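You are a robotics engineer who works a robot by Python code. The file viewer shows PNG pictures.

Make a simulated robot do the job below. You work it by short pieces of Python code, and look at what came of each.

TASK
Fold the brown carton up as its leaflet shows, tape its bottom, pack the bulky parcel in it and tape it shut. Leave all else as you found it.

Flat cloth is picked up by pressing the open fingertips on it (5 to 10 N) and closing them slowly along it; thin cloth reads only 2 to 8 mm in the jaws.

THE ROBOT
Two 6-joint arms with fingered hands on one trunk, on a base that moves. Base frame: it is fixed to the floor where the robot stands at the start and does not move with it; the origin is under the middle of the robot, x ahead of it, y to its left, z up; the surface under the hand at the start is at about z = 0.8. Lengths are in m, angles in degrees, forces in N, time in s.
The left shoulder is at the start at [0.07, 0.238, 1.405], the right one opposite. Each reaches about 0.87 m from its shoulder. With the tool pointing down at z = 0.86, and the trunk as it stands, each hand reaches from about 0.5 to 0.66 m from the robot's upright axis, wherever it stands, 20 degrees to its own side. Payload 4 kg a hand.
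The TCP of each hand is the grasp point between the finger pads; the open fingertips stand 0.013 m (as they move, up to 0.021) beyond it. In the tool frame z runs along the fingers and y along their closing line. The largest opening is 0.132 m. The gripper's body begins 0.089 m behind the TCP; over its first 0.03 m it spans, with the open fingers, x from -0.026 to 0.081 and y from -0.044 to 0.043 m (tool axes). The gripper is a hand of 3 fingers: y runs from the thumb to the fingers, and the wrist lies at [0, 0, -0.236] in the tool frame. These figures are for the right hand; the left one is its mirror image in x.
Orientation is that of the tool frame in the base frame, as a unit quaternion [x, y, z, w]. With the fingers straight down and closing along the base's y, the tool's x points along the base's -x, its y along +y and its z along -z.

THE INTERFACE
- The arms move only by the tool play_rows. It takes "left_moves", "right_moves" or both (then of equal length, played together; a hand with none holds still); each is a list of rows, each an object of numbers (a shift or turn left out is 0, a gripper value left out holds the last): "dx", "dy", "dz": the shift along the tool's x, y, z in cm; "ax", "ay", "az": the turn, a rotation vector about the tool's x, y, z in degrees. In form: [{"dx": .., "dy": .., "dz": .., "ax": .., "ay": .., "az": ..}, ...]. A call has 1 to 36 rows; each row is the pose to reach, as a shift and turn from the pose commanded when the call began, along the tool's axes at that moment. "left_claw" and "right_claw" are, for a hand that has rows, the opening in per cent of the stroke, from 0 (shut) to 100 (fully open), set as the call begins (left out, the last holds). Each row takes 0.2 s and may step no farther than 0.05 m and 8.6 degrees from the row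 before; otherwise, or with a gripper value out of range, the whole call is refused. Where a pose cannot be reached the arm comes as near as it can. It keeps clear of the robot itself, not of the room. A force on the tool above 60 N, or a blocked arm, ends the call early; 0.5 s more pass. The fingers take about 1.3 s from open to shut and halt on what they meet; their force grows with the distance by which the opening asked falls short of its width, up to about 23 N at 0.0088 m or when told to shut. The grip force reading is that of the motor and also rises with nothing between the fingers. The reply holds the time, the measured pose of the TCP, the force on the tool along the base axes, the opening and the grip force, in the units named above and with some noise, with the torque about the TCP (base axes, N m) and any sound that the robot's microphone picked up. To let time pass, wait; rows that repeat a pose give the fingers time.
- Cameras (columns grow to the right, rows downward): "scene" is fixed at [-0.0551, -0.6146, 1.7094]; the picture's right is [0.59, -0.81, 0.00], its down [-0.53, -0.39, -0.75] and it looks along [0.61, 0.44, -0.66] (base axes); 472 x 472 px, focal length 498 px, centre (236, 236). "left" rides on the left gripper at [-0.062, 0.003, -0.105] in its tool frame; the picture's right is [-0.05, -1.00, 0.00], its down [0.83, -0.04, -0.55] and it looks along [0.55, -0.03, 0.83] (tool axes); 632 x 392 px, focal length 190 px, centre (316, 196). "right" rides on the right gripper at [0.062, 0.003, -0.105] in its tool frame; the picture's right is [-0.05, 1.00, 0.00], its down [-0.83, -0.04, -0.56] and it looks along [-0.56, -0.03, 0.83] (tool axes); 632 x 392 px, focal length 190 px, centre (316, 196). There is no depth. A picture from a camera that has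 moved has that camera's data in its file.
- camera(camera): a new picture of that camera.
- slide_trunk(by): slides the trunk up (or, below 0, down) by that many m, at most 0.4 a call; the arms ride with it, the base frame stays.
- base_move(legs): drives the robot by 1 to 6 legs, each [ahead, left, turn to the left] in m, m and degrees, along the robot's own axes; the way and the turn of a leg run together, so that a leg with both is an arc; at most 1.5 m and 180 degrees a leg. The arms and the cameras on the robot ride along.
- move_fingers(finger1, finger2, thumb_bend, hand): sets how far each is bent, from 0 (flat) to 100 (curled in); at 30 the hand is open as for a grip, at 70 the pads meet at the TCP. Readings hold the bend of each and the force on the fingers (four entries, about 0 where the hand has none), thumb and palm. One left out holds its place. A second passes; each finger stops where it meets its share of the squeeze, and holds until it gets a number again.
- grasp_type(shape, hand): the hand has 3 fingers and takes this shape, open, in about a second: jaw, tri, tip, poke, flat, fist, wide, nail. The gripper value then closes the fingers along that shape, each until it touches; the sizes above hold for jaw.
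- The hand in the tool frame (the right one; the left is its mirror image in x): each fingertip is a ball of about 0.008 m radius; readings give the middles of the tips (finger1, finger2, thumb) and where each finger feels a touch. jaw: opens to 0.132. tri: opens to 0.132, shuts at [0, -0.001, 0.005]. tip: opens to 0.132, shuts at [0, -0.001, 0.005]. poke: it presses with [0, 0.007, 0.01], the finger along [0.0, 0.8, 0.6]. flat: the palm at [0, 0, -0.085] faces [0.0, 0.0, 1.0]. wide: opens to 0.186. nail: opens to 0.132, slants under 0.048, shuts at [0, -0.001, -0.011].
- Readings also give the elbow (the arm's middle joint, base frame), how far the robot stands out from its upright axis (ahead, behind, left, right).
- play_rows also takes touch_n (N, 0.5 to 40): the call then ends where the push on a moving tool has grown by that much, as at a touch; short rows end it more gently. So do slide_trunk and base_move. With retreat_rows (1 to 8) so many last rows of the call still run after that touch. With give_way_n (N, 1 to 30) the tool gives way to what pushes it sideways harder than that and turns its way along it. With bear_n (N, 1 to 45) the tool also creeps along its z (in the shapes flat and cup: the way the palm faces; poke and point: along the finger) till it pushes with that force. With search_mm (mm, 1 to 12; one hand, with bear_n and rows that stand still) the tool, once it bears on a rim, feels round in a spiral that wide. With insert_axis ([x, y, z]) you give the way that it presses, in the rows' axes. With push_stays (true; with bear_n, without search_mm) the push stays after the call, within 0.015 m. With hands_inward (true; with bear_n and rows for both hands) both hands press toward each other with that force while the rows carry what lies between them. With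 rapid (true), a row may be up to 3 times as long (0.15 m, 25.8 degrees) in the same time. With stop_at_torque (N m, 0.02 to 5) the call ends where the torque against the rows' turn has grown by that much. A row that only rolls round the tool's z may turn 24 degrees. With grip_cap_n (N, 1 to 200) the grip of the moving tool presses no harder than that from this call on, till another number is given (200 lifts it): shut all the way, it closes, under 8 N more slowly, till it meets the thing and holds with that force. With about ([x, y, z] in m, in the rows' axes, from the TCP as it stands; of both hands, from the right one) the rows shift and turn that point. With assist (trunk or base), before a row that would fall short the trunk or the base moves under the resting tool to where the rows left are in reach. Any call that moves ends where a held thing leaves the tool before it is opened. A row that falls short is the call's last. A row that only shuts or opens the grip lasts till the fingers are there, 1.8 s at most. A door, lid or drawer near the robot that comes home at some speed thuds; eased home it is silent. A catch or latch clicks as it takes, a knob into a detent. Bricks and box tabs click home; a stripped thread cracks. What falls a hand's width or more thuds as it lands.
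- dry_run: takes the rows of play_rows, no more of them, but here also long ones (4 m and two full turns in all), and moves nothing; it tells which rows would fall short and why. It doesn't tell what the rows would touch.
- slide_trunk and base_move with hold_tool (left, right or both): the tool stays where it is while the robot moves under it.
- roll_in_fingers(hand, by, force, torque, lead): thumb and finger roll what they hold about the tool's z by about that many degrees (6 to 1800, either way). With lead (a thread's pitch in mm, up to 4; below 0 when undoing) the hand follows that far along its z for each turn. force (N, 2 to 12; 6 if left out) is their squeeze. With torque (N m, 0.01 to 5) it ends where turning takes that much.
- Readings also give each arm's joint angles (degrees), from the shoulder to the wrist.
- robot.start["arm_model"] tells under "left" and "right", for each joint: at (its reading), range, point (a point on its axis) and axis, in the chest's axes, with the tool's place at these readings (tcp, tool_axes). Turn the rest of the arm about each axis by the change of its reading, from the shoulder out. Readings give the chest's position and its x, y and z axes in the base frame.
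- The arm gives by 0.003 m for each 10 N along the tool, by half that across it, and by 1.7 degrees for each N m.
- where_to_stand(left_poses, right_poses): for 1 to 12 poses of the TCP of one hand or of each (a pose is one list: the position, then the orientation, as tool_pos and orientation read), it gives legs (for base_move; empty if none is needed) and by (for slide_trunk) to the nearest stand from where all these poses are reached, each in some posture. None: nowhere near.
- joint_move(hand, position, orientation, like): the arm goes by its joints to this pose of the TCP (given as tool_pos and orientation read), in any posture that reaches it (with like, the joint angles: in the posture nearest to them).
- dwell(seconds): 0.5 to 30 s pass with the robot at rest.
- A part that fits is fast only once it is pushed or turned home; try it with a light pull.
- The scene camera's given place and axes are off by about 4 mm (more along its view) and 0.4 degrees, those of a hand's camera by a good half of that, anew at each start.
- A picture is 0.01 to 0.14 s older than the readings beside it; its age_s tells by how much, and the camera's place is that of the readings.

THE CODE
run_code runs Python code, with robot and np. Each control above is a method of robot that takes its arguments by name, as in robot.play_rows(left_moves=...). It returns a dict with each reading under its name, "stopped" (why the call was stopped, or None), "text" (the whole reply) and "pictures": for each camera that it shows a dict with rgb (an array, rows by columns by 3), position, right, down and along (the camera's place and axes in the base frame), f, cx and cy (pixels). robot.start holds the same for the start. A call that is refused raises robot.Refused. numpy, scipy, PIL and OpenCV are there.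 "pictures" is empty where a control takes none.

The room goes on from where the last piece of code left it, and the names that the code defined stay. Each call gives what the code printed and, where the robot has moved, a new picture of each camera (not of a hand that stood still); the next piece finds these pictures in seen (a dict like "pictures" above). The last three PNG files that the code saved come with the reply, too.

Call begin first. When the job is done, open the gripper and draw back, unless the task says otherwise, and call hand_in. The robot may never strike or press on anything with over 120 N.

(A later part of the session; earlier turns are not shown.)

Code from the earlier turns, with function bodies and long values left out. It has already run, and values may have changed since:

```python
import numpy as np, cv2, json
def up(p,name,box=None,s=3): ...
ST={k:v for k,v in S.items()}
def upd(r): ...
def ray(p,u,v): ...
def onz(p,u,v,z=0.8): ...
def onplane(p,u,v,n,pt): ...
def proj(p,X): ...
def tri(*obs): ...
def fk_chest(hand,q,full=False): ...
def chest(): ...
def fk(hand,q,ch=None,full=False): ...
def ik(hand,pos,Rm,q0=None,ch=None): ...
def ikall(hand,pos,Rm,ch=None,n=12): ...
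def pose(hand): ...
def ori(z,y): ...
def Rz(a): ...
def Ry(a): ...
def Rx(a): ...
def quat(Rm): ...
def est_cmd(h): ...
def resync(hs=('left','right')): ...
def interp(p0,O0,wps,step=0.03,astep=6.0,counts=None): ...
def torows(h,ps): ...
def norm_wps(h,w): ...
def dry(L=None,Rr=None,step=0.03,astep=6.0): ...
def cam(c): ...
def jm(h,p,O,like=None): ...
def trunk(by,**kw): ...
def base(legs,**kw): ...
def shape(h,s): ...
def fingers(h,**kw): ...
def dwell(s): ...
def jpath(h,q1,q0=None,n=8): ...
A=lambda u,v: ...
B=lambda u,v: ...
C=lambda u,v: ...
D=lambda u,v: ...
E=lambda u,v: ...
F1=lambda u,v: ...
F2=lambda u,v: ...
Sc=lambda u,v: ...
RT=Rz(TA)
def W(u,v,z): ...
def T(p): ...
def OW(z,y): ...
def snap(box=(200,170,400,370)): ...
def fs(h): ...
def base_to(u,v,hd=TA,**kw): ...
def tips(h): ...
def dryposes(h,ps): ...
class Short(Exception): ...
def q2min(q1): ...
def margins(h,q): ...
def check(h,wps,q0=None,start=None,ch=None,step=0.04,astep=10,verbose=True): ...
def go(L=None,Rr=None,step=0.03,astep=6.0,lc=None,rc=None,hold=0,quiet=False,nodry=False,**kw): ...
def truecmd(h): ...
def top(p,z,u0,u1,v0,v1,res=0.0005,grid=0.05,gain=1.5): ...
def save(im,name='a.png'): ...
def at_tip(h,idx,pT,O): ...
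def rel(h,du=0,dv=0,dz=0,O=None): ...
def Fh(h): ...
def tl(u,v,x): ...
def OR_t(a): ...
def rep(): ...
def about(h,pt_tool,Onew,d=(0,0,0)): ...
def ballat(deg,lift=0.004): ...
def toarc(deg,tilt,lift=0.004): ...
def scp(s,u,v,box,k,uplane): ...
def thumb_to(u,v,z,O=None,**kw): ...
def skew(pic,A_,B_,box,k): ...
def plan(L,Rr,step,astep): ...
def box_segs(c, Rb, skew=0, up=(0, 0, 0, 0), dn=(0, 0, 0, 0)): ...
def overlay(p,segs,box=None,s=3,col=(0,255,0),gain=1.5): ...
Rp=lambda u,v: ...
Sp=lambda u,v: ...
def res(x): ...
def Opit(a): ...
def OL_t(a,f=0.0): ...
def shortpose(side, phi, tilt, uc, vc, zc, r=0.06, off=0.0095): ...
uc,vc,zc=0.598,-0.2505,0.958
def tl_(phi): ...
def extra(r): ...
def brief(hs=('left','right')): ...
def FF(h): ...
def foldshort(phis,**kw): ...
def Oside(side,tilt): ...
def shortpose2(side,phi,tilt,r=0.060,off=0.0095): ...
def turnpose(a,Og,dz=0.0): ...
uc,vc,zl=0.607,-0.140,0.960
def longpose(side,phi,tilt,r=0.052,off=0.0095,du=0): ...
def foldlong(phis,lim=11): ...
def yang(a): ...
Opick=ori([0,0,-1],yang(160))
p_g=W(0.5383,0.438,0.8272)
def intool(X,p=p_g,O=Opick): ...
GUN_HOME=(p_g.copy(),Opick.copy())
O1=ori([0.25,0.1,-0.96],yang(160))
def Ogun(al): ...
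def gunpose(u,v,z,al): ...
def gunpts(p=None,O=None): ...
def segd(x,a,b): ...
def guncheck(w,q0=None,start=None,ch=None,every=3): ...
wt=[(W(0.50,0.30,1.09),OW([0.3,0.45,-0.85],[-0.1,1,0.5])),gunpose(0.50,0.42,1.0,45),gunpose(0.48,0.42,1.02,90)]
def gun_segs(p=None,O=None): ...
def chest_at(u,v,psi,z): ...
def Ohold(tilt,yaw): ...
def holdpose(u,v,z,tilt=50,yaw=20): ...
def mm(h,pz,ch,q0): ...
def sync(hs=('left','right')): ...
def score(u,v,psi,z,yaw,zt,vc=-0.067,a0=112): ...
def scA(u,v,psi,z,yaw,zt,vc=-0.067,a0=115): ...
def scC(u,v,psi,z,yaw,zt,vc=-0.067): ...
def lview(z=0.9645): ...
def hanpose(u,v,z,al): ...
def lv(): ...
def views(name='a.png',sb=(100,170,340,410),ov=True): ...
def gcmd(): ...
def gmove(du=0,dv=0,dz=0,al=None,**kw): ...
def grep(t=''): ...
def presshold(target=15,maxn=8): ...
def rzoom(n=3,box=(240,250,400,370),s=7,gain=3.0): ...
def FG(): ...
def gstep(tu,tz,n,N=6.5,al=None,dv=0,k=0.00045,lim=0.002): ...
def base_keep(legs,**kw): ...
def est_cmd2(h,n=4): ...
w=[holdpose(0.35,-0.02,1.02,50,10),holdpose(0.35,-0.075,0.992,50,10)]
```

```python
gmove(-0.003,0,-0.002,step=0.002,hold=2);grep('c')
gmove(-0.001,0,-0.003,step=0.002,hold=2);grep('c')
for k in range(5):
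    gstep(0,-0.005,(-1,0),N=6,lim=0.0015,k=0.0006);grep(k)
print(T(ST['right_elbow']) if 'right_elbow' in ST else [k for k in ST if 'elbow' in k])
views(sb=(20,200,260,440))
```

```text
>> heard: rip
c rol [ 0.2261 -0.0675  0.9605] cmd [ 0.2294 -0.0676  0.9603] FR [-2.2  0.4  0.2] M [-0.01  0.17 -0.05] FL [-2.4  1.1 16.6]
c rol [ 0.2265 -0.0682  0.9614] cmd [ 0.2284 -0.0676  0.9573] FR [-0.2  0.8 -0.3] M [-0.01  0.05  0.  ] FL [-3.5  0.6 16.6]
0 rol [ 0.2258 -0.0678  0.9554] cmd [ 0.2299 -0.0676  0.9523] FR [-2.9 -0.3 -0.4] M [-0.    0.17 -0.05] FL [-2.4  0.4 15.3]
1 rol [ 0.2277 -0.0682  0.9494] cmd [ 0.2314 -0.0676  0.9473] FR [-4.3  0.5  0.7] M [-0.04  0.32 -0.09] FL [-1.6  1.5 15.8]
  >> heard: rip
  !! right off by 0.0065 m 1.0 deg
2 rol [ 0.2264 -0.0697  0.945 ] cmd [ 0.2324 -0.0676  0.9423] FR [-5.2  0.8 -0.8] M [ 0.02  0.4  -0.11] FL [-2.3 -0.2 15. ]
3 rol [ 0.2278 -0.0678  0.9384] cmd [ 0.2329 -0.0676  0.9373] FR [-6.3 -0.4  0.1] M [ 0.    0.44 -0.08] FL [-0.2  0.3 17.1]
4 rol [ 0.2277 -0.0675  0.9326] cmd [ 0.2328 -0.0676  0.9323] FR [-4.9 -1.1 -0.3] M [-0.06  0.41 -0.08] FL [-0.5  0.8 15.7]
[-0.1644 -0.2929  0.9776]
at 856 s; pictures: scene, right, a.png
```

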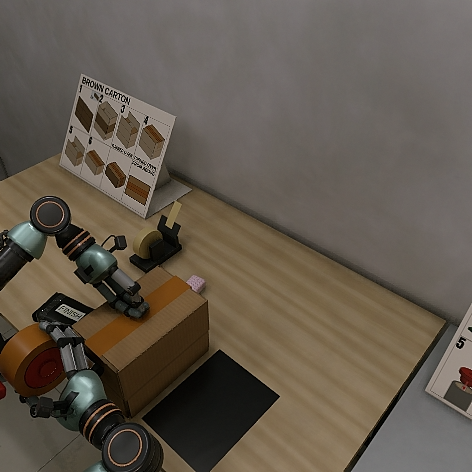

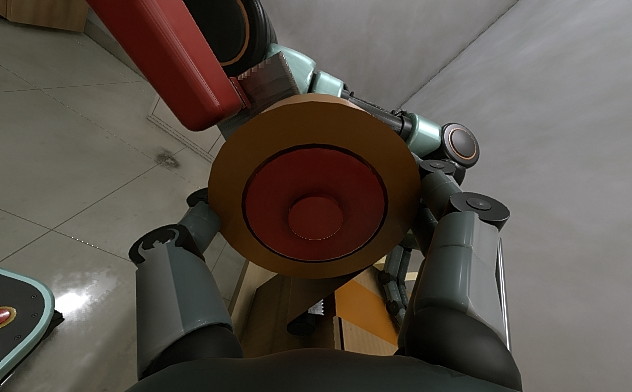

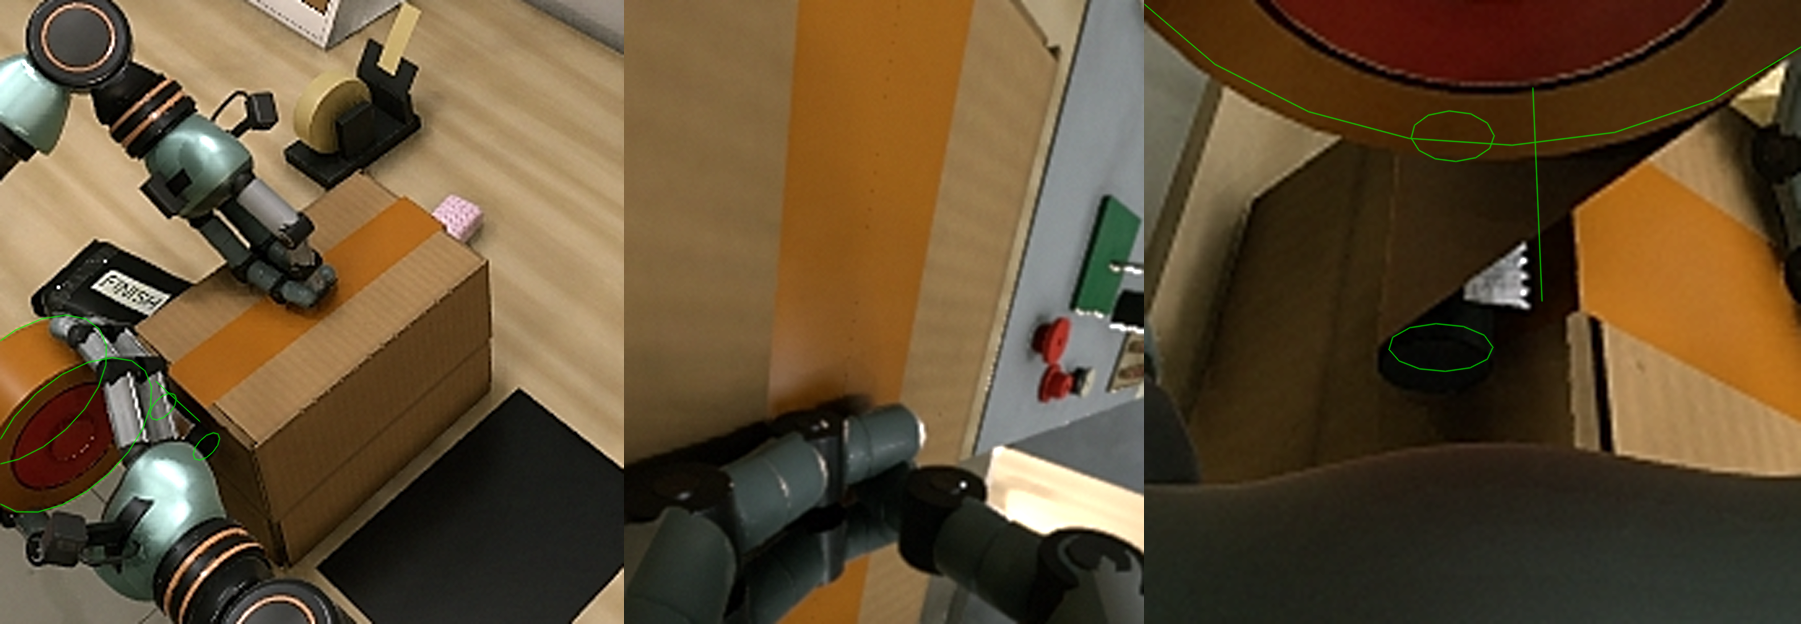

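```python
for k in range(5):
    gstep(0,-0.0052,(-1,0),N=6,lim=0.0015,k=0.0005);grep(k)
print(gunpts())
save(rzoom(gain=4.0),'c.png')
```

```text
0 rol [ 0.2271 -0.0674  0.9265] cmd [ 0.2333 -0.0676  0.9271] FR [-4.8  0.1  0.4] M [-0.02  0.39 -0.06] FL [-1.2  1.1 16.9]
  >> heard: rip
1 rol [ 0.2277 -0.0674  0.9225] cmd [ 0.2339 -0.0676  0.9219] FR [-7.2  0.5 -0.1] M [ 0.01  0.53 -0.09] FL [ 0.3  1.  16.6]
2 rol [ 0.2281 -0.0667  0.9174] cmd [ 0.2333 -0.0676  0.9167] FR [-5.2  0.  -0.2] M [ 0.01  0.41 -0.11] FL [-0.9  0.8 16. ]
3 rol [ 0.2273 -0.0674  0.9129] cmd [ 0.2337 -0.0676  0.9115] FR [-4.3  0.2  0.1] M [-0.    0.4  -0.08] FL [ 0.1  0.6 15.7]
4 rol [ 0.2278 -0.0664  0.9071] cmd [ 0.2345 -0.0676  0.9063] FR [-7.3  1.3  0.2] M [-0.02  0.51 -0.11] FL [ 0.4  2.  15.5]
{'rol': array([ 0.2278, -0.0664,  0.9071]), 'hub': array([ 0.1521, -0.0634,  1.0028]), 'blade': array([ 0.2287, -0.0666,  0.9361]), 'han': array([-0.0378, -0.0627,  1.0488])}
at 860 s; pictures: scene, right, c.png
```

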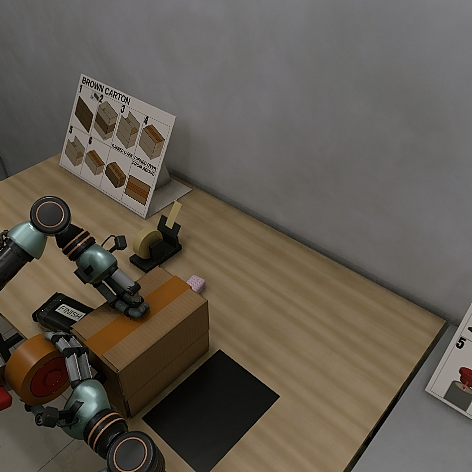

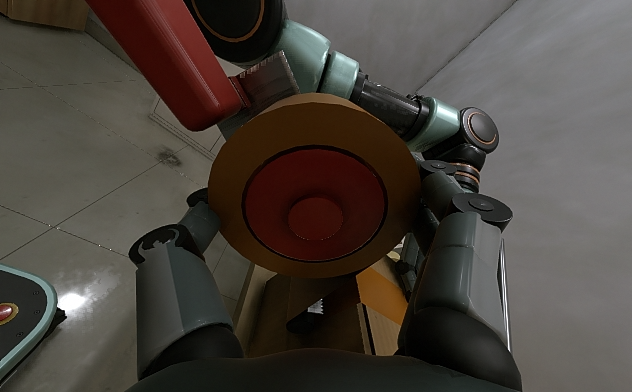

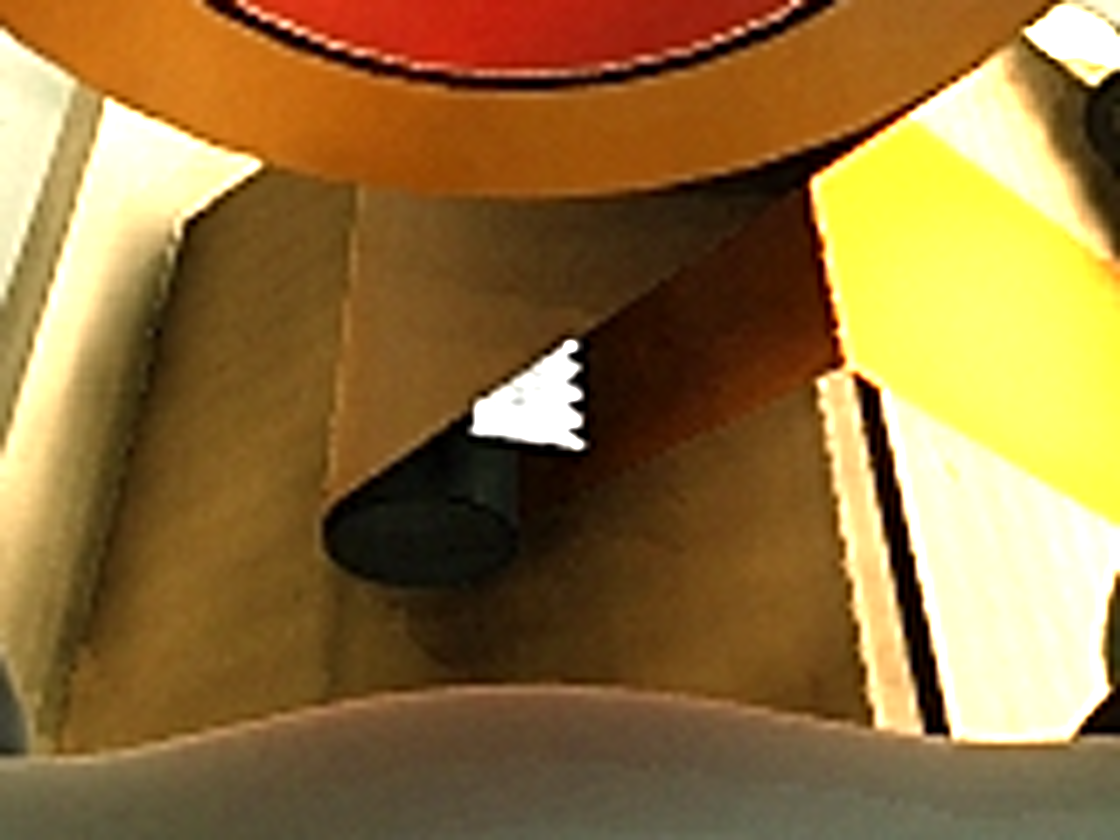

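```python
for al in (28,34,38,41,44):
    r=gstep(0,0,(-1,0),N=5.5,lim=0.001,k=0.0004,al=al);grep(al);print('   blade',gunpts()['blade'])
    if 'heard' in r['text'] and 'rip' not in r['text']: break
save(rzoom(gain=4.0),'c.png')
```

```text
28 rol [ 0.2278 -0.0673  0.9066] cmd [ 0.2338 -0.0676  0.9063] FR [-6.3  0.8 -0.4] M [ 0.02  0.46 -0.08] FL [ 0.   1.9 17.4]
   blade [ 0.2316 -0.0674  0.9354]
34 rol [ 0.2272 -0.0675  0.907 ] cmd [ 0.2335 -0.0676  0.9063] FR [-3.4 -0.4 -0.3] M [-0.01  0.43 -0.1 ] FL [-0.   1.4 15.9]
   blade [ 0.2339 -0.0675  0.9353]
38 rol [ 0.2282 -0.0688  0.9071] cmd [ 0.2343 -0.0676  0.9063] FR [-5.1  0.3 -0.5] M [ 0.04  0.62 -0.05] FL [ 0.3  1.8 16.2]
   blade [ 0.2369 -0.0689  0.9348]
41 rol [ 0.2289 -0.0684  0.9073] cmd [ 0.2345 -0.0676  0.9063] FR [-5.8  1.2  0.2] M [ 0.02  0.55 -0.09] FL [-0.2  0.5 16.4]
   blade [ 0.2392 -0.0685  0.9345]
44 rol [ 0.2287 -0.0682  0.9076] cmd [ 0.2343 -0.0676  0.9063] FR [-4.3  0.8  0.8] M [-0.    0.6  -0.09] FL [-0.2 -0.1 16.2]
   blade [ 0.2403 -0.0683  0.9343]
at 866 s; pictures: scene, right, c.png
```

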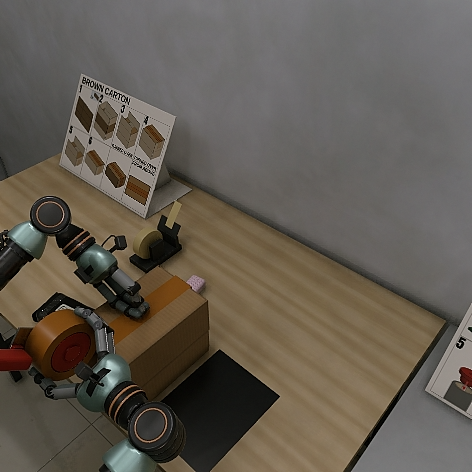

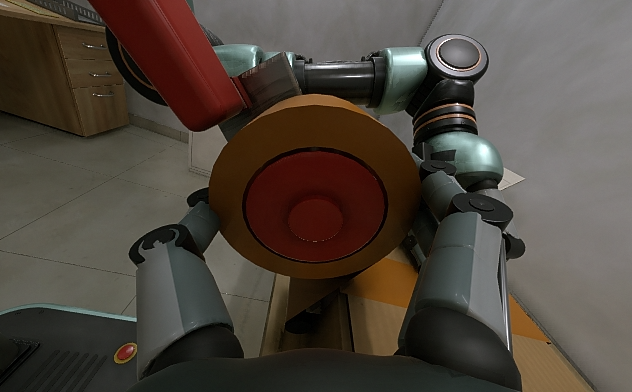

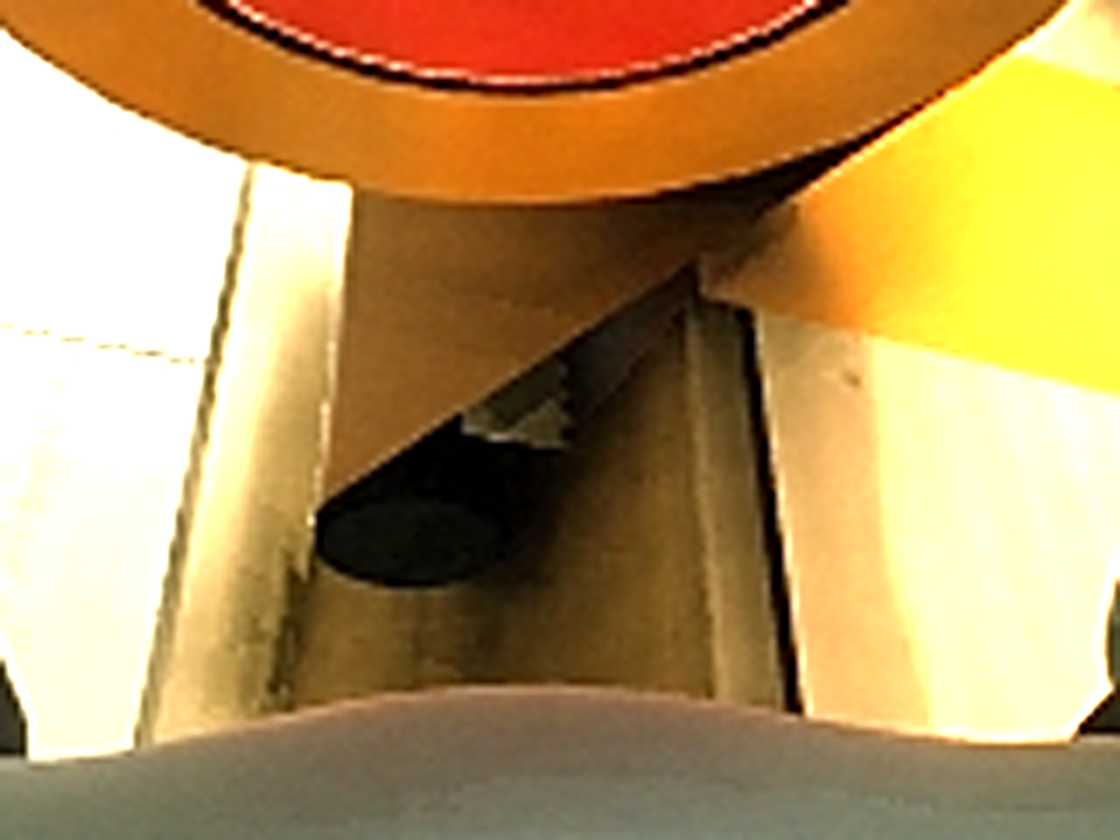

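```python
for al in (47,50,53,56):
    r=gstep(-0.0005,0,(-1,0),N=5.5,lim=0.001,k=0.0004,al=al);grep(al);print('   blade',gunpts()['blade'])
    if 'heard' in r['text'] and 'rip' not in r['text']: break
save(rzoom(gain=4.0),'c.png')
```

```text
>> heard: snap
47 rol [ 0.2289 -0.0664  0.9065] cmd [ 0.2343 -0.0676  0.9063] FR [-5.   0.1 -0.3] M [ 0.01  0.47 -0.16] FL [-0.3  1.2 15.9]
   blade [ 0.2419 -0.0665  0.9325]
at 867 s; pictures: scene, right, c.png
```

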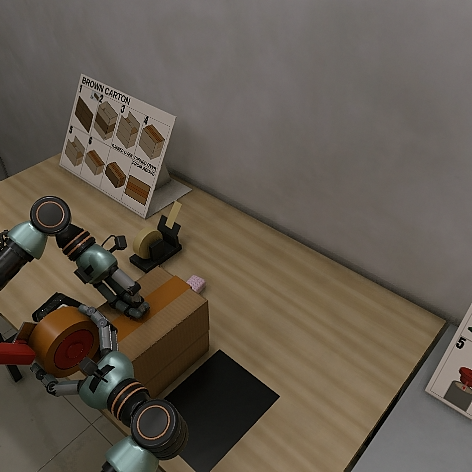

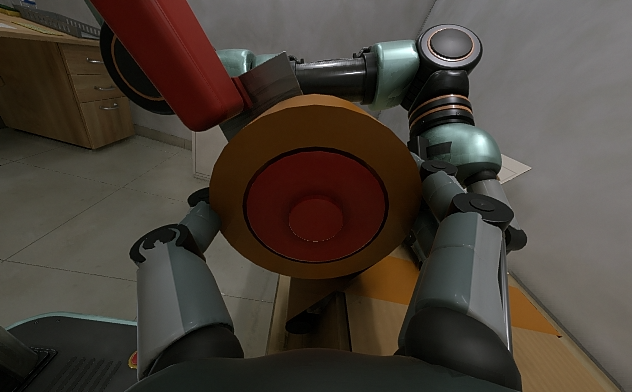

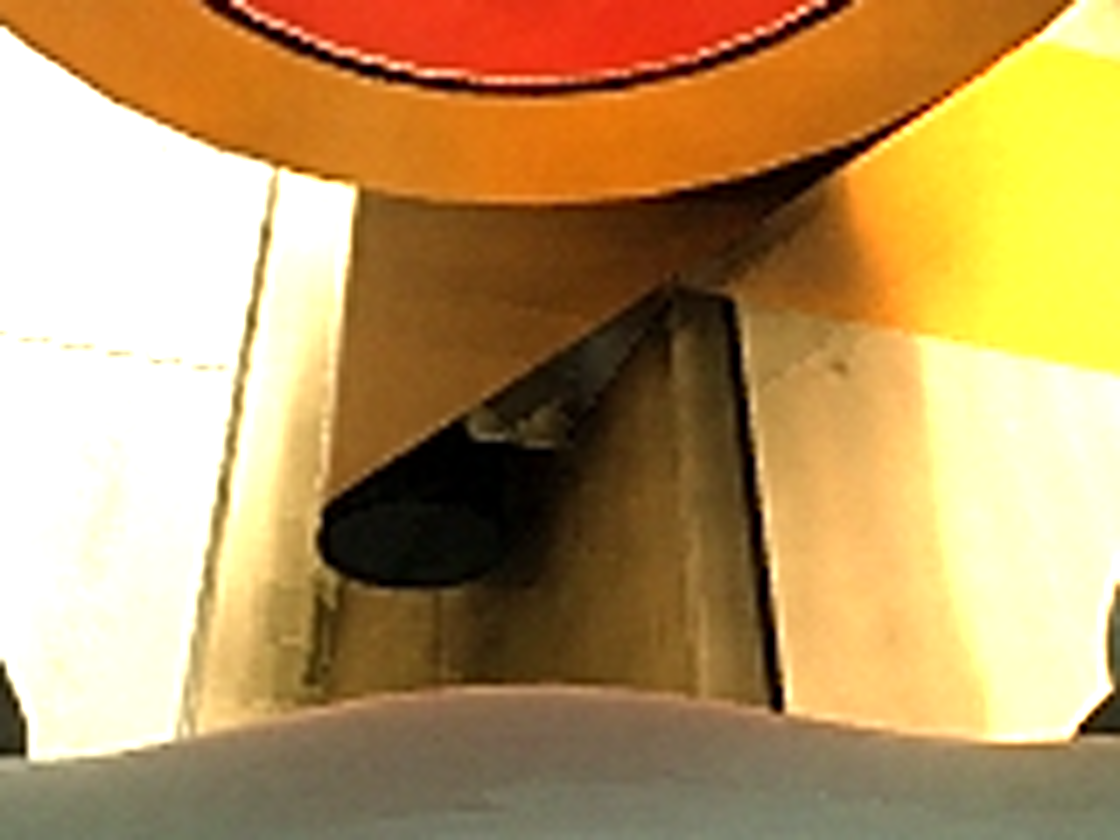

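```python
gmove(-0.012,0,0,step=0.003,hold=2);grep('off')
gmove(-0.03,0,0.01,step=0.006,hold=2);grep('off')
gmove(-0.02,0,0.01,al=25,step=0.01,hold=2);grep('off')
save(rzoom(gain=3.5,box=(230,240,410,370),s=6),'c.png')
```

```text
off rol [ 0.2207 -0.0672  0.9081] cmd [ 0.2223 -0.0676  0.9063] FR [ 0.1 -0.1 -1.1] M [-0.01 -0.08 -0.02] FL [-1.2  1.7 17.1]
off rol [ 0.1895 -0.0693  0.9198] cmd [ 0.1923 -0.0676  0.9163] FR [-0.8 -0.9 -0. ] M [-0.01 -0.05 -0.01] FL [-0.7 -0.1 16.7]
off rol [ 0.1702 -0.0675  0.9286] cmd [ 0.1723 -0.0676  0.9263] FR [-0.2 -0.3 -0.2] M [ 0.03 -0.07  0.  ] FL [-2.9  1.3 16.5]
at 872 s; pictures: scene, right, c.png
```

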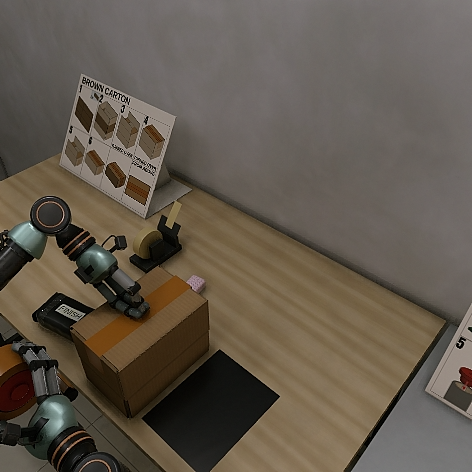

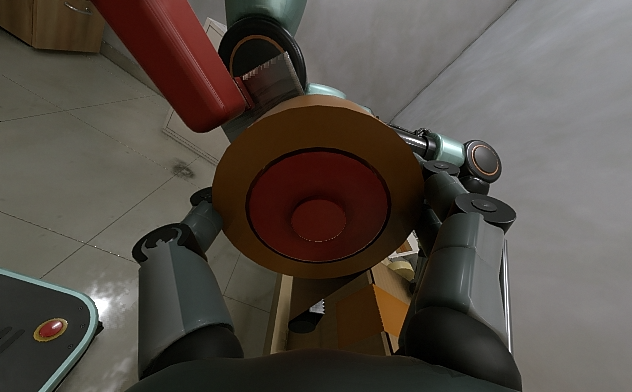

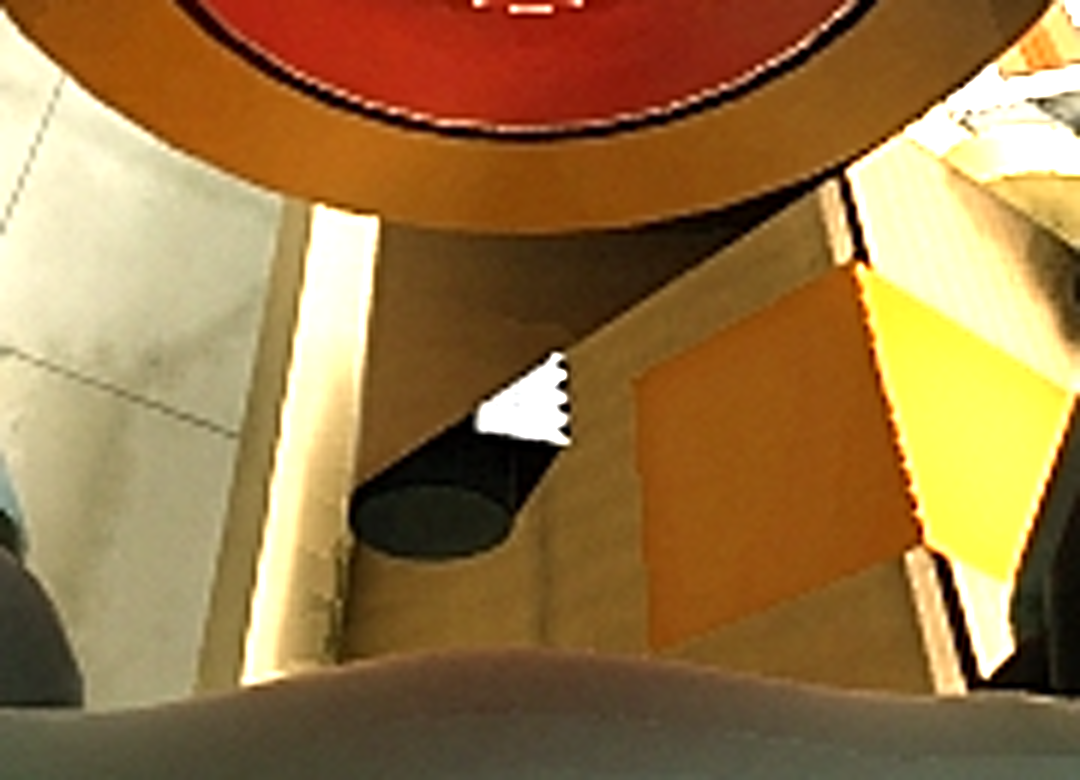

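```python
go(L=rel('left',0,0.002,0.012),step=0.003,hold=2,quiet=True);print(Fh('left'))
go(L=rel('left',0.0,0.09,0.07),step=0.02,hold=1,quiet=True)
print(uc,vc,zc,zl)
for j in robot.start['arm_model']['right']['joints'] if 'joints' in robot.start['arm_model']['right'] else []: print(j)
print(robot.start['arm_model']['right'].keys() if hasattr(robot.start['arm_model']['right'],'keys') else '')
```

```text
[-0.0174  0.1992 -0.1   ]
0.607 -0.14 0.958 0.96
dict_keys(['at', 'range', 'point', 'axis', 'slides', 'tcp', 'tool_axes'])
at 876 s; pictures: scene, left
```

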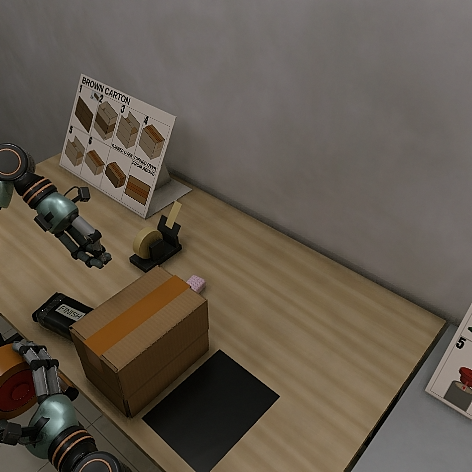

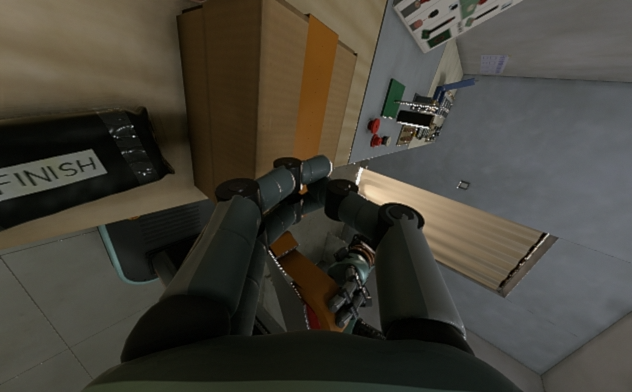

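```python
trunk(0.129);sync()
ur,vr,_=T([*ST['robot x, y, heading'][:2],0]);print(ur,vr)
wL=[(W(ur+0.42,vr+0.30,1.17),OW([0.3,-0.3,-0.9],[0.2,1,0]))]
check('left',wL)
wR=[gunpose(ur+0.46,vr,1.05,55),gunpose(ur+0.516,vr-0.01,1.03,90)]
guncheck(wR)
print(GUN_HOME[0],T(GUN_HOME[0]),(RT.T@Opick).round(3))
print((RT.T@O1).round(2))
```

```text
L T [0.348  0.0206 1.1794] z [ 0.13 -0.75 -0.64] y [-0.11  0.63 -0.77] F [ 0.6 -0.7  0.3] M [-0.    0.03  0.02] gap 0.0002 gf 22.9 q [  33    8   92   60 -105  124]
R T [ 0.0994 -0.0646  1.1546] z [ 0.  1. -0.] y [0.72 0.   0.7 ] F [-0.3 -0.3 -3.8] M [ 0.01 -0.04  0.01] gap 0.0986 gf 22.6 q [-16  -7 120  84 -94 -31]
[-0.2318, -0.0638, 1.4235]
-0.22766232543173986 -0.08265661243368612
left end q [ -8.  90. 132.  86. -59. 118.] err 0.35 jump 36 min|q6| 59 {'elb': 12, 'q6': 4}
[-10.  -5. 115.  86. -92. -21.] e0.0 rol [ 0.19 -0.07  1.05] han [-0.05 -0.07  1.24] d_fore 0.26 d_up 0.27 body 5
[  7.  -1. 100.  89. -90.   2.] e0.0 rol [ 0.23 -0.08  1.05] han [ 0.08 -0.08  1.31] d_fore 0.29 d_up 0.32 body 9
[ 20.  -0.  79.  90. -90.  15.] e0.0 rol [ 0.26 -0.09  1.03] han [ 0.22 -0.09  1.33] d_fore 0.30 d_up 0.38 body 10
[ 31.   0.  60.  90. -90.  21.] e0.0 rol [ 0.29 -0.09  1.03] han [ 0.31 -0.09  1.33] d_fore 0.30 d_up 0.40 body 13
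[0.5744 0.3894 0.8272] [0.5383 0.438  0.8272] [[-0.259 -0.966  0.   ]
 [-0.966  0.259  0.   ]
 [ 0.     0.    -1.   ]]
[[-0.25 -0.94  0.24]
 [-0.95  0.29  0.12]
 [-0.18 -0.2  -0.96]]
at 879 s; pictures: scene, right, left
```

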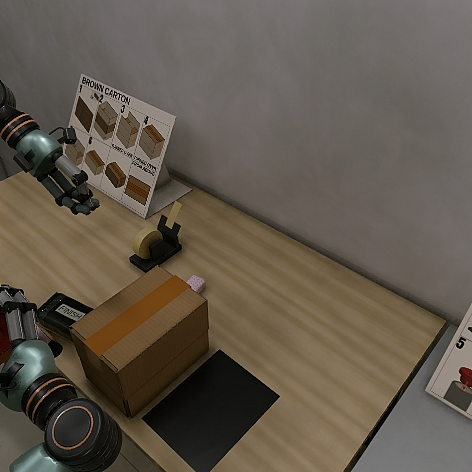

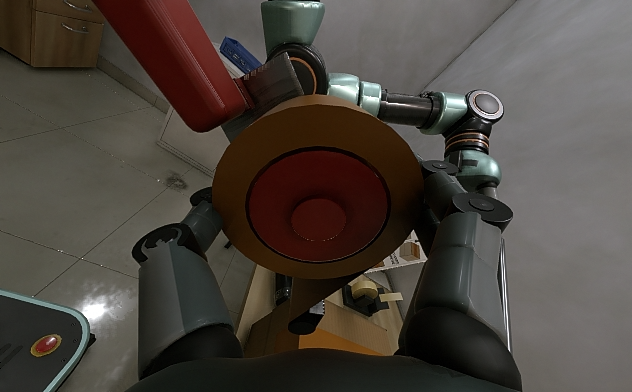

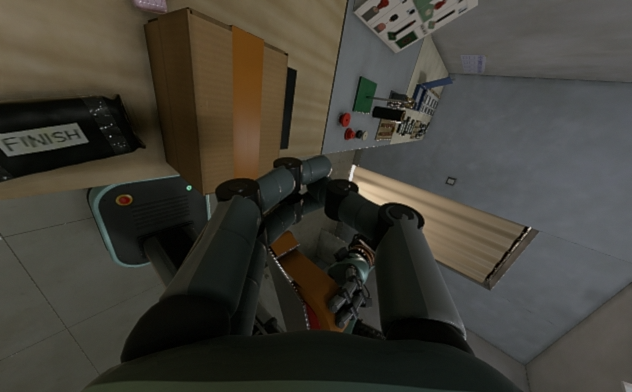

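```python
for p_,z_ in [((0.52,0.28,1.13),[0.45,-0.45,-0.77]),((0.55,0.30,1.15),[0.6,-0.3,-0.7]),((0.55,0.32,1.15),[0.7,0,-0.7]),((0.50,0.33,1.12),[0.7,0,-0.7])]:
    check('left',[(W(ur+p_[0],vr+p_[1],p_[2]),OW(z_,[0,1,-0.2]))])
```

```text
left end q [  7.  45. 115.  66. -78. 110.] err 0.00 jump 11 min|q6| 78 {'q6': 11}
left end q [  6.  45. 119.  54. -72. 113.] err 0.00 jump 11 min|q6| 72 {'q6': 11}
left end q [  5.  32. 126.  24. -82. 117.] err 0.00 jump 7 min|q6| 82 {'q6': 10}
left end q [-10.  46. 133.  26. -70. 130.] err 0.00 jump 9 min|q6| 70 {'elb': 11, 'q6': 10}
at 879 s; pictures: none, as the robot has not moved
```

```python
LPARK=((0.55,0.32,1.15),[0.7,0,-0.7],[0,1,-0.2])
go(L=(W(ur+0.55,vr+0.32,1.15),OW(LPARK[1],LPARK[2])),step=0.03)
go(Rr=wR,step=0.02,astep=5)
base_to(-0.2,0.43)
print(gunpts())
```

```text
L T [0.3216 0.2377 1.1487] z [ 0.71 -0.01 -0.71] y [-0.1   0.99 -0.1 ] F [-0.2 -0.2  0.3] M [0.01 0.03 0.02] gap 0.0002 gf 23.4 q [  4  33 127  25 -82 118]
R T [ 0.3431 -0.0897  1.1371] z [-0.  1. -0.] y [ 0.94  0.   -0.34] F [-0.4  0.2 -4.2] M [-0.   -0.06 -0.01] gap 0.0995 gf 22.6 q [ 30   0  62  90 -90  21]
L T [0.3493 0.7514 1.1479] z [ 0.71 -0.   -0.71] y [-0.1   0.99 -0.1 ] F [-0.1  0.1  0.2] M [-0.01  0.01  0.  ] gap 0.0002 gf 23.2 q [  4  34 127  25 -82 118]
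R T [0.3727 0.4231 1.1365] z [-0.  1. -0.] y [ 0.94  0.   -0.34] F [-0.2  0.5 -4.6] M [-0.01 -0.05  0.  ] gap 0.0995 gf 22.9 q [ 30   0  62  90 -90  21]
[-0.1617, 0.4429, -5.0]
base T [-0.1997  0.4271  0.    ]
{'rol': array([0.3158, 0.4197, 1.0284]), 'hub': array([0.3735, 0.4233, 1.1359]), 'blade': array([0.3428, 0.4199, 1.0392]), 'han': array([0.3402, 0.4235, 1.3285])}
at 889 s; pictures: scene, right, left
```

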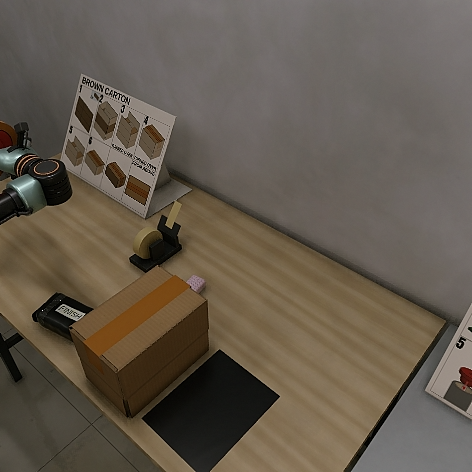

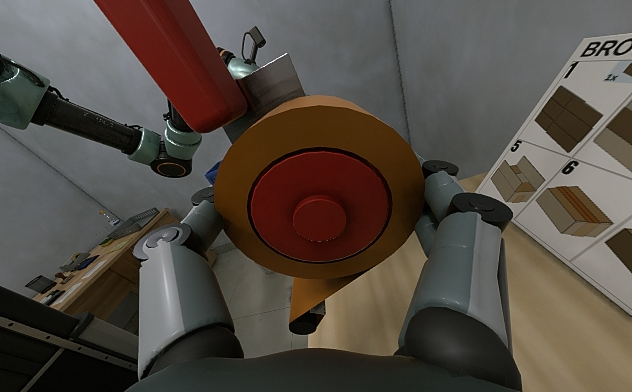

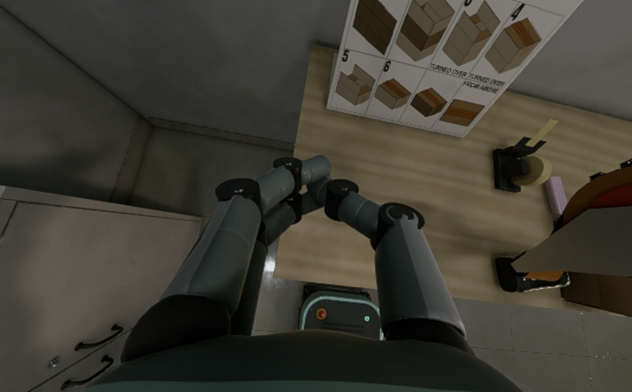

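```python
base_to(-0.036,0.429);sync()
O1b=Rz(-25.4)@O1
wr=[gunpose(0.50,0.42,1.0,45),(W(0.50,0.30,1.09),OW([0.3,0.45,-0.85],[-0.1,1,0.5])),(W(0.4665,0.194,1.051),O1b)]
guncheck(wr,every=2)
print(wt[0][0],T(wt[0][0]))
```

```text
L T [0.5201 0.7498 1.147 ] z [ 0.7  -0.   -0.71] y [-0.1   0.99 -0.1 ] F [-0.   0.1 -0.3] M [-0.02 -0.01 -0.01] gap 0.0002 gf 23.3 q [  4  34 128  25 -82 118]
R T [0.5413 0.4223 1.1365] z [-0.  1. -0.] y [ 0.94  0.   -0.34] F [-0.  -0.7 -4.3] M [-0.02  0.01  0.04] gap 0.0995 gf 22.7 q [ 29   0  63  90 -91  22]
[0.0009, 0.4261, -5.7]
base T [-0.0362  0.4246  0.    ]
[ 28.   0.  64.  90. -91.  14.] e0.0 rol [0.48 0.42 1.02] han [0.47 0.42 1.32] d_fore 0.30 d_up 0.39 body 12
[ 22.   0.  71.  90. -90.   1.] e0.0 rol [0.49 0.42 1.01] han [0.4  0.42 1.29] d_fore 0.29 d_up 0.35 body 11
[ 17.   0.  77.  90. -90. -14.] e0.0 rol [0.5  0.42 1.  ] han [0.33 0.42 1.25] d_fore 0.27 d_up 0.31 body 10
[ 17.   2.  80.  87. -93. -24.] e0.0 rol [0.51 0.4  1.  ] han [0.3  0.42 1.21] d_fore 0.25 d_up 0.29 body 12
[ 20.   3.  83.  79. -97. -30.] e0.0 rol [0.54 0.37 1.01] han [0.29 0.4  1.17] d_fore 0.23 d_up 0.26 body 13
[  22.    4.   86.   70. -101.  -37.] e0.0 rol [0.57 0.34 1.03] han [0.28 0.38 1.13] d_fore 0.21 d_up 0.23 body 14
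[  22.    4.   91.   61. -104.  -46.] e0.0 rol [0.59 0.32 1.05] han [0.29 0.35 1.09] d_fore 0.20 d_up 0.21 body 14
[  22.    3.   97.   50. -107.  -55.] e0.0 rol [0.6  0.3  1.07] han [0.3  0.31 1.05] d_fore 0.19 d_up 0.20 body 13
[  20.    1.  103.   38. -107.  -66.] e0.0 rol [0.61 0.28 1.1 ] han [0.32 0.27 1.02] d_fore 0.19 d_up 0.20 body 11
[  17.   -1.  109.   27. -105.  -79.] e0.0 rol [0.62 0.28 1.12] han [0.35 0.22 1.  ] d_fore 0.21 d_up 0.23 body 9
[  17.   -0.  109.   22. -109.  -93.] e0.0 rol [0.61 0.28 1.12] han [0.36 0.16 1.  ] d_fore 0.22 d_up 0.24 body 10
[  17.   -0.  110.   15. -112. -108.] e0.0 rol [0.59 0.28 1.11] han [0.38 0.1  1.01] d_fore 0.24 d_up 0.27 body 10
[  15.   -0.  112.    7. -112. -123.] e0.0 rol [0.58 0.28 1.1 ] han [0.4  0.04 1.02] d_fore 0.27 d_up 0.31 body 10
[  12.   -1.  114.   -0. -110. -139.] e0.0 rol [0.55 0.27 1.08] han [0.43 0.   1.04] d_fore 0.29 d_up 0.36 body 9
[0.5242 0.2553 1.09  ] [0.5  0.3  1.09]
at 891 s; pictures: scene, right, left
```

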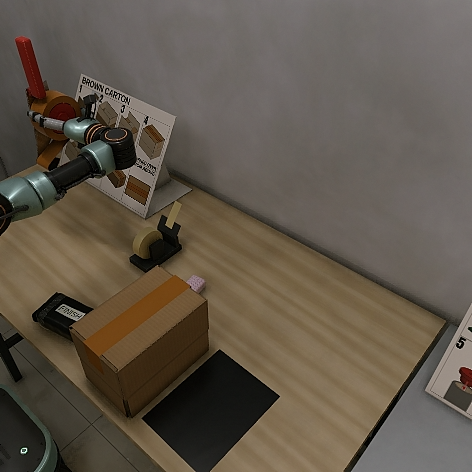

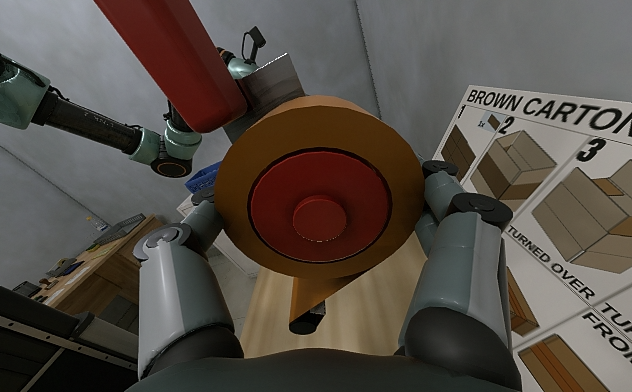

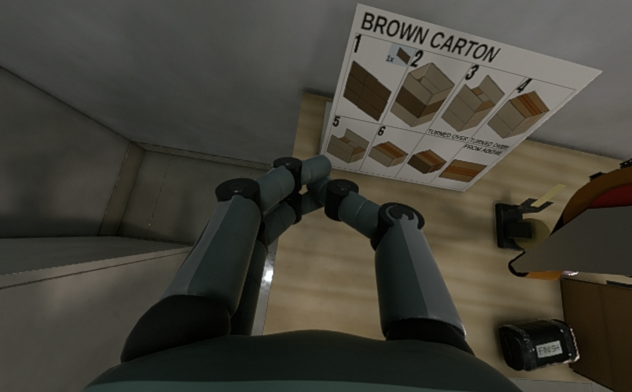

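```python
l=cam('left');a=np.mean([cam('left')['rgb'].astype(float) for _ in range(3)],0)
save(np.clip(cv2.resize(a[0:200,310:610],None,fx=5,fy=5,interpolation=cv2.INTER_CUBIC)*1.6,0,255).astype(np.uint8),'a.png')
wr=[gunpose(0.50,0.42,1.0,45),(W(0.50,0.30,1.10),OW([0.3,0.45,-0.85],[-0.1,1,0.5])),(W(0.4665,0.194,1.075),O1b)]
go(Rr=wr,step=0.02,astep=5)
```

```text
Traceback (most recent call last):
  File "code136", line 4, in <module>
    go(Rr=wr,step=0.02,astep=5)
    ~~^^^^^^^^^^^^^^^^^^^^^^^^^
  File "code24", line 22, in go
    if 'fall short' in t: raise Short('%d rows: '%len(idx)+' | '.join(l for l in t.split('\n') if 'fall short' in l))
                          ^^^^^^^^^^^^^^^^^^^^^^^^^^^^^^^^^^^^^^^^^^^^^^^^^^^^^^^^^^^^^^^^^^^^^^^^^^^^^^^^^^^^^^^^^^^
Short: 36 rows: right hand would fall short: row 33, 34 (row 33: joint 5 at its end (1 is at the shoulder); short by 0.02 m and 11.0 degrees; another posture of the arm reaches the last pose; with assist the robot looks for a place from which the rows are in reach)
at 891 s; pictures: scene, a.png
```

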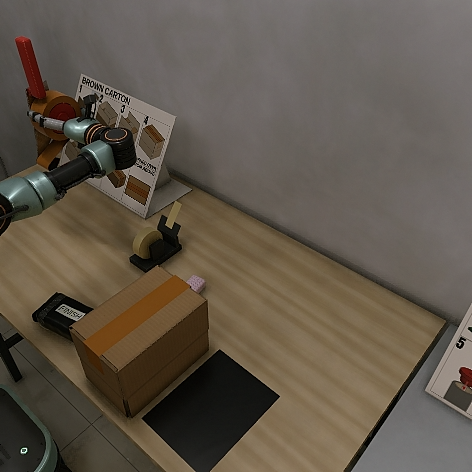

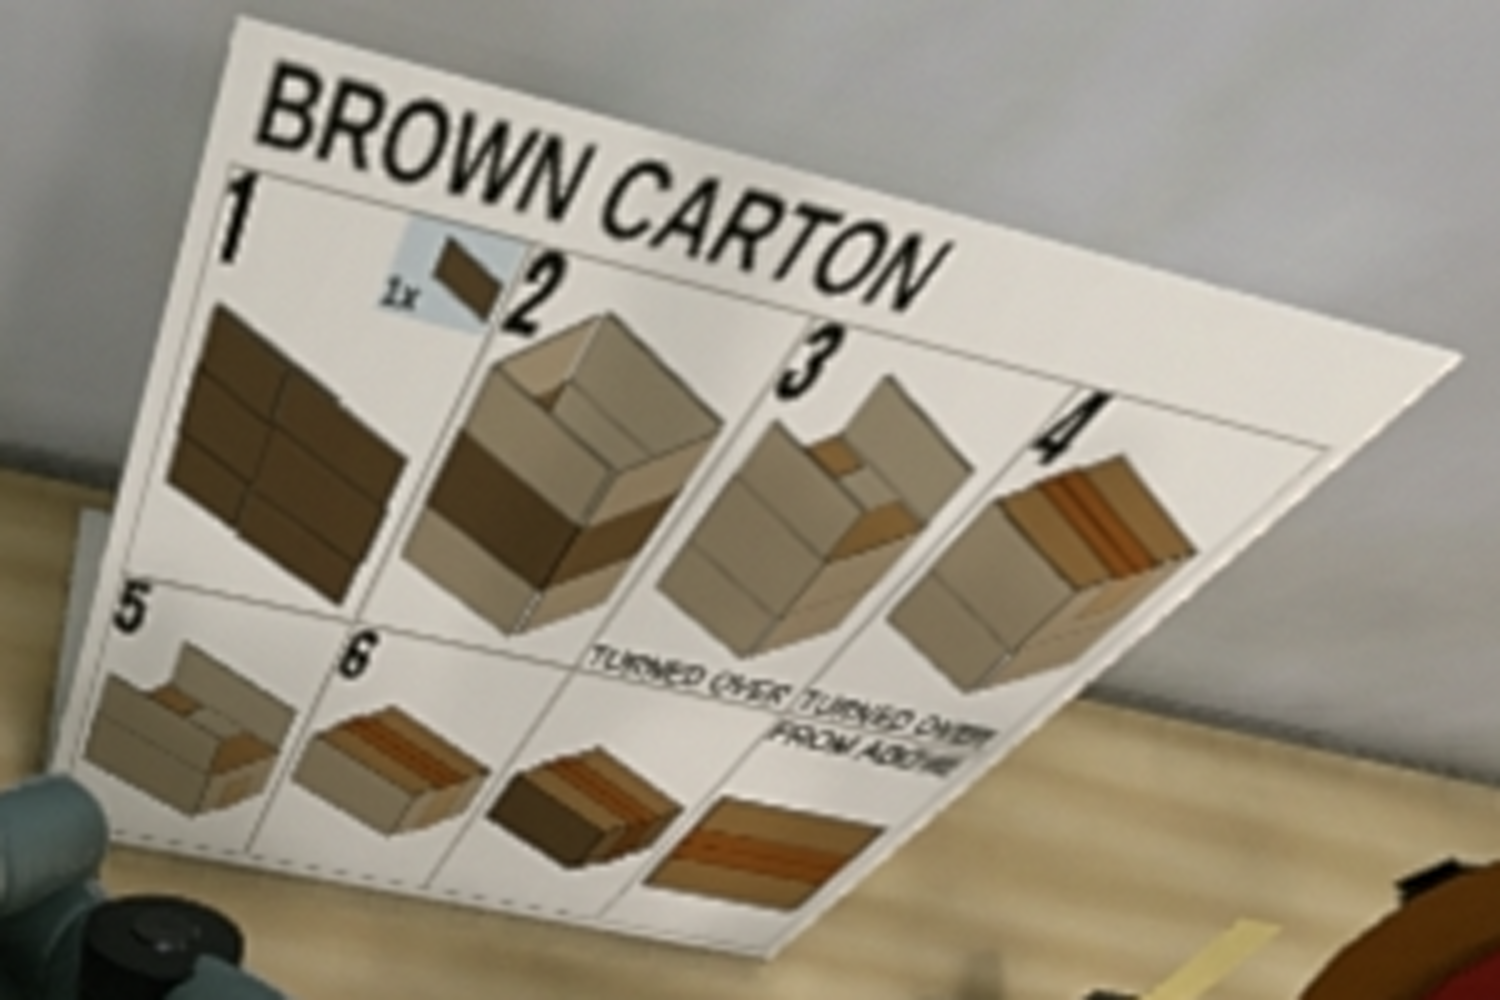

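```python
wr=[gunpose(0.50,0.42,1.0,45),(W(0.50,0.30,1.09),OW([0.3,0.45,-0.85],[-0.1,1,0.5])),(W(0.47,0.194,1.051),O1b)]
go(Rr=wr,step=0.02,astep=5);print(gunpts())
```

```text
R T [0.4707 0.1934 1.051 ] z [ 0.27  0.   -0.96] y [-0.72  0.66 -0.2 ] F [ 0.4  0.3 -3.9] M [ 0.06  0.05 -0.01] gap 0.0988 gf 23.0 q [  12   -1  114   -1 -110 -139]
{'rol': array([0.5593, 0.2728, 1.0789]), 'hub': array([0.4703, 0.1942, 1.0507]), 'blade': array([0.5313, 0.2728, 1.0711]), 'han': array([0.4318, 0.0029, 1.0396])}
at 900 s; pictures: scene, right
```

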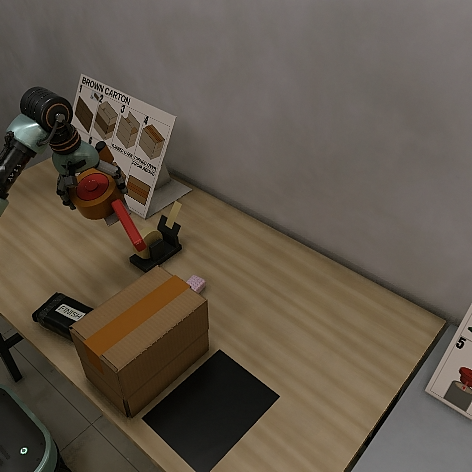

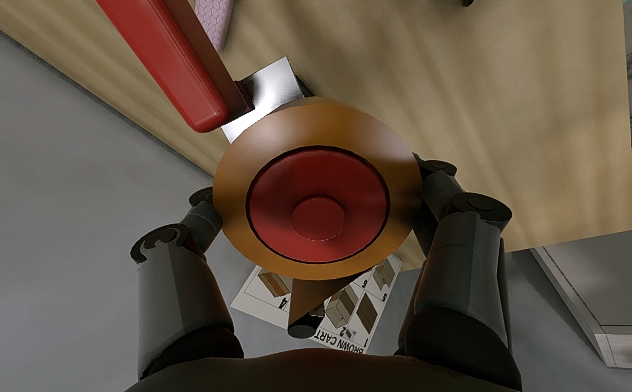

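```python
h=ST['robot x, y, heading'][2]
base([[0,0,20.4-h]]);sync()
print(T([*ST['robot x, y, heading'][:2],0]),ST['robot x, y, heading'],ST['chest position'])
print(gunpts(*GUN_HOME))
w=[(p_g+[0,0,0.10],Opick),(p_g+[0,0,0.025],Opick)]
guncheck(w,every=1)
go(Rr=w,step=0.02,astep=4)
s=cam('scene');save(overlay(s,gun_segs(),(40,130,240,330),4),'a.png')
```

```text
L T [0.3196 0.9595 1.1488] z [ 0.63  0.31 -0.71] y [-0.53  0.84 -0.1 ] F [ 0.1  0.9 -0.7] M [-0.    0.01 -0.01] gap 0.0002 gf 23.0 q [  4  34 127  25 -82 118]
R T [0.5207 0.4393 1.0508] z [ 0.24  0.12 -0.96] y [-0.94  0.28 -0.2 ] F [-0.2  1.  -4.8] M [0.04 0.04 0.  ] gap 0.099 gf 23.2 q [  12   -1  114   -1 -111 -139]
[-0.0011, 0.4316, 20.9]
[-0.0387  0.4299  0.    ] [-0.0011, 0.4316, 20.9] [0.0064, 0.4315, 1.4249]
{'rol': array([0.5858, 0.5505, 0.8302]), 'hub': array([0.5375, 0.4385, 0.827 ]), 'blade': array([0.5599, 0.5375, 0.8302]), 'han': array([0.587 , 0.2495, 0.827 ])}
[  13.   -0.  107.   -0. -108. -139.] e0.0 rol [0.57 0.55 1.04] han [0.57 0.25 1.01] d_fore 0.29 d_up 0.37 body 10
[  14.    0.  100.    0. -106. -139.] e0.0 rol [0.58 0.55 1.01] han [0.58 0.25 0.98] d_fore 0.29 d_up 0.38 body 10
[  16.    0.   91.    1. -104. -139.] e0.0 rol [0.58 0.55 0.97] han [0.58 0.25 0.96] d_fore 0.30 d_up 0.38 body 10
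[  19.    1.   82.    1. -101. -139.] e0.0 rol [0.59 0.55 0.93] han [0.59 0.25 0.93] d_fore 0.30 d_up 0.39 body 11
[  19.    1.   75.    1.  -94. -139.] e0.0 rol [0.59 0.55 0.89] han [0.59 0.25 0.89] d_fore 0.30 d_up 0.42 body 11
[  20.    1.   68.    1.  -87. -139.] e0.0 rol [0.59 0.55 0.86] han [0.59 0.25 0.85] d_fore 0.31 d_up 0.44 body 11
R T [0.5381 0.4397 0.8518] z [-0. -0. -1.] y [-0.97  0.26  0.  ] F [ 0.3 -0.1 -3.7] M [0.04 0.03 0.03] gap 0.0992 gf 23.6 q [  19    0   69    0  -88 -139]
at 905 s; pictures: scene, right, left, a.png
```

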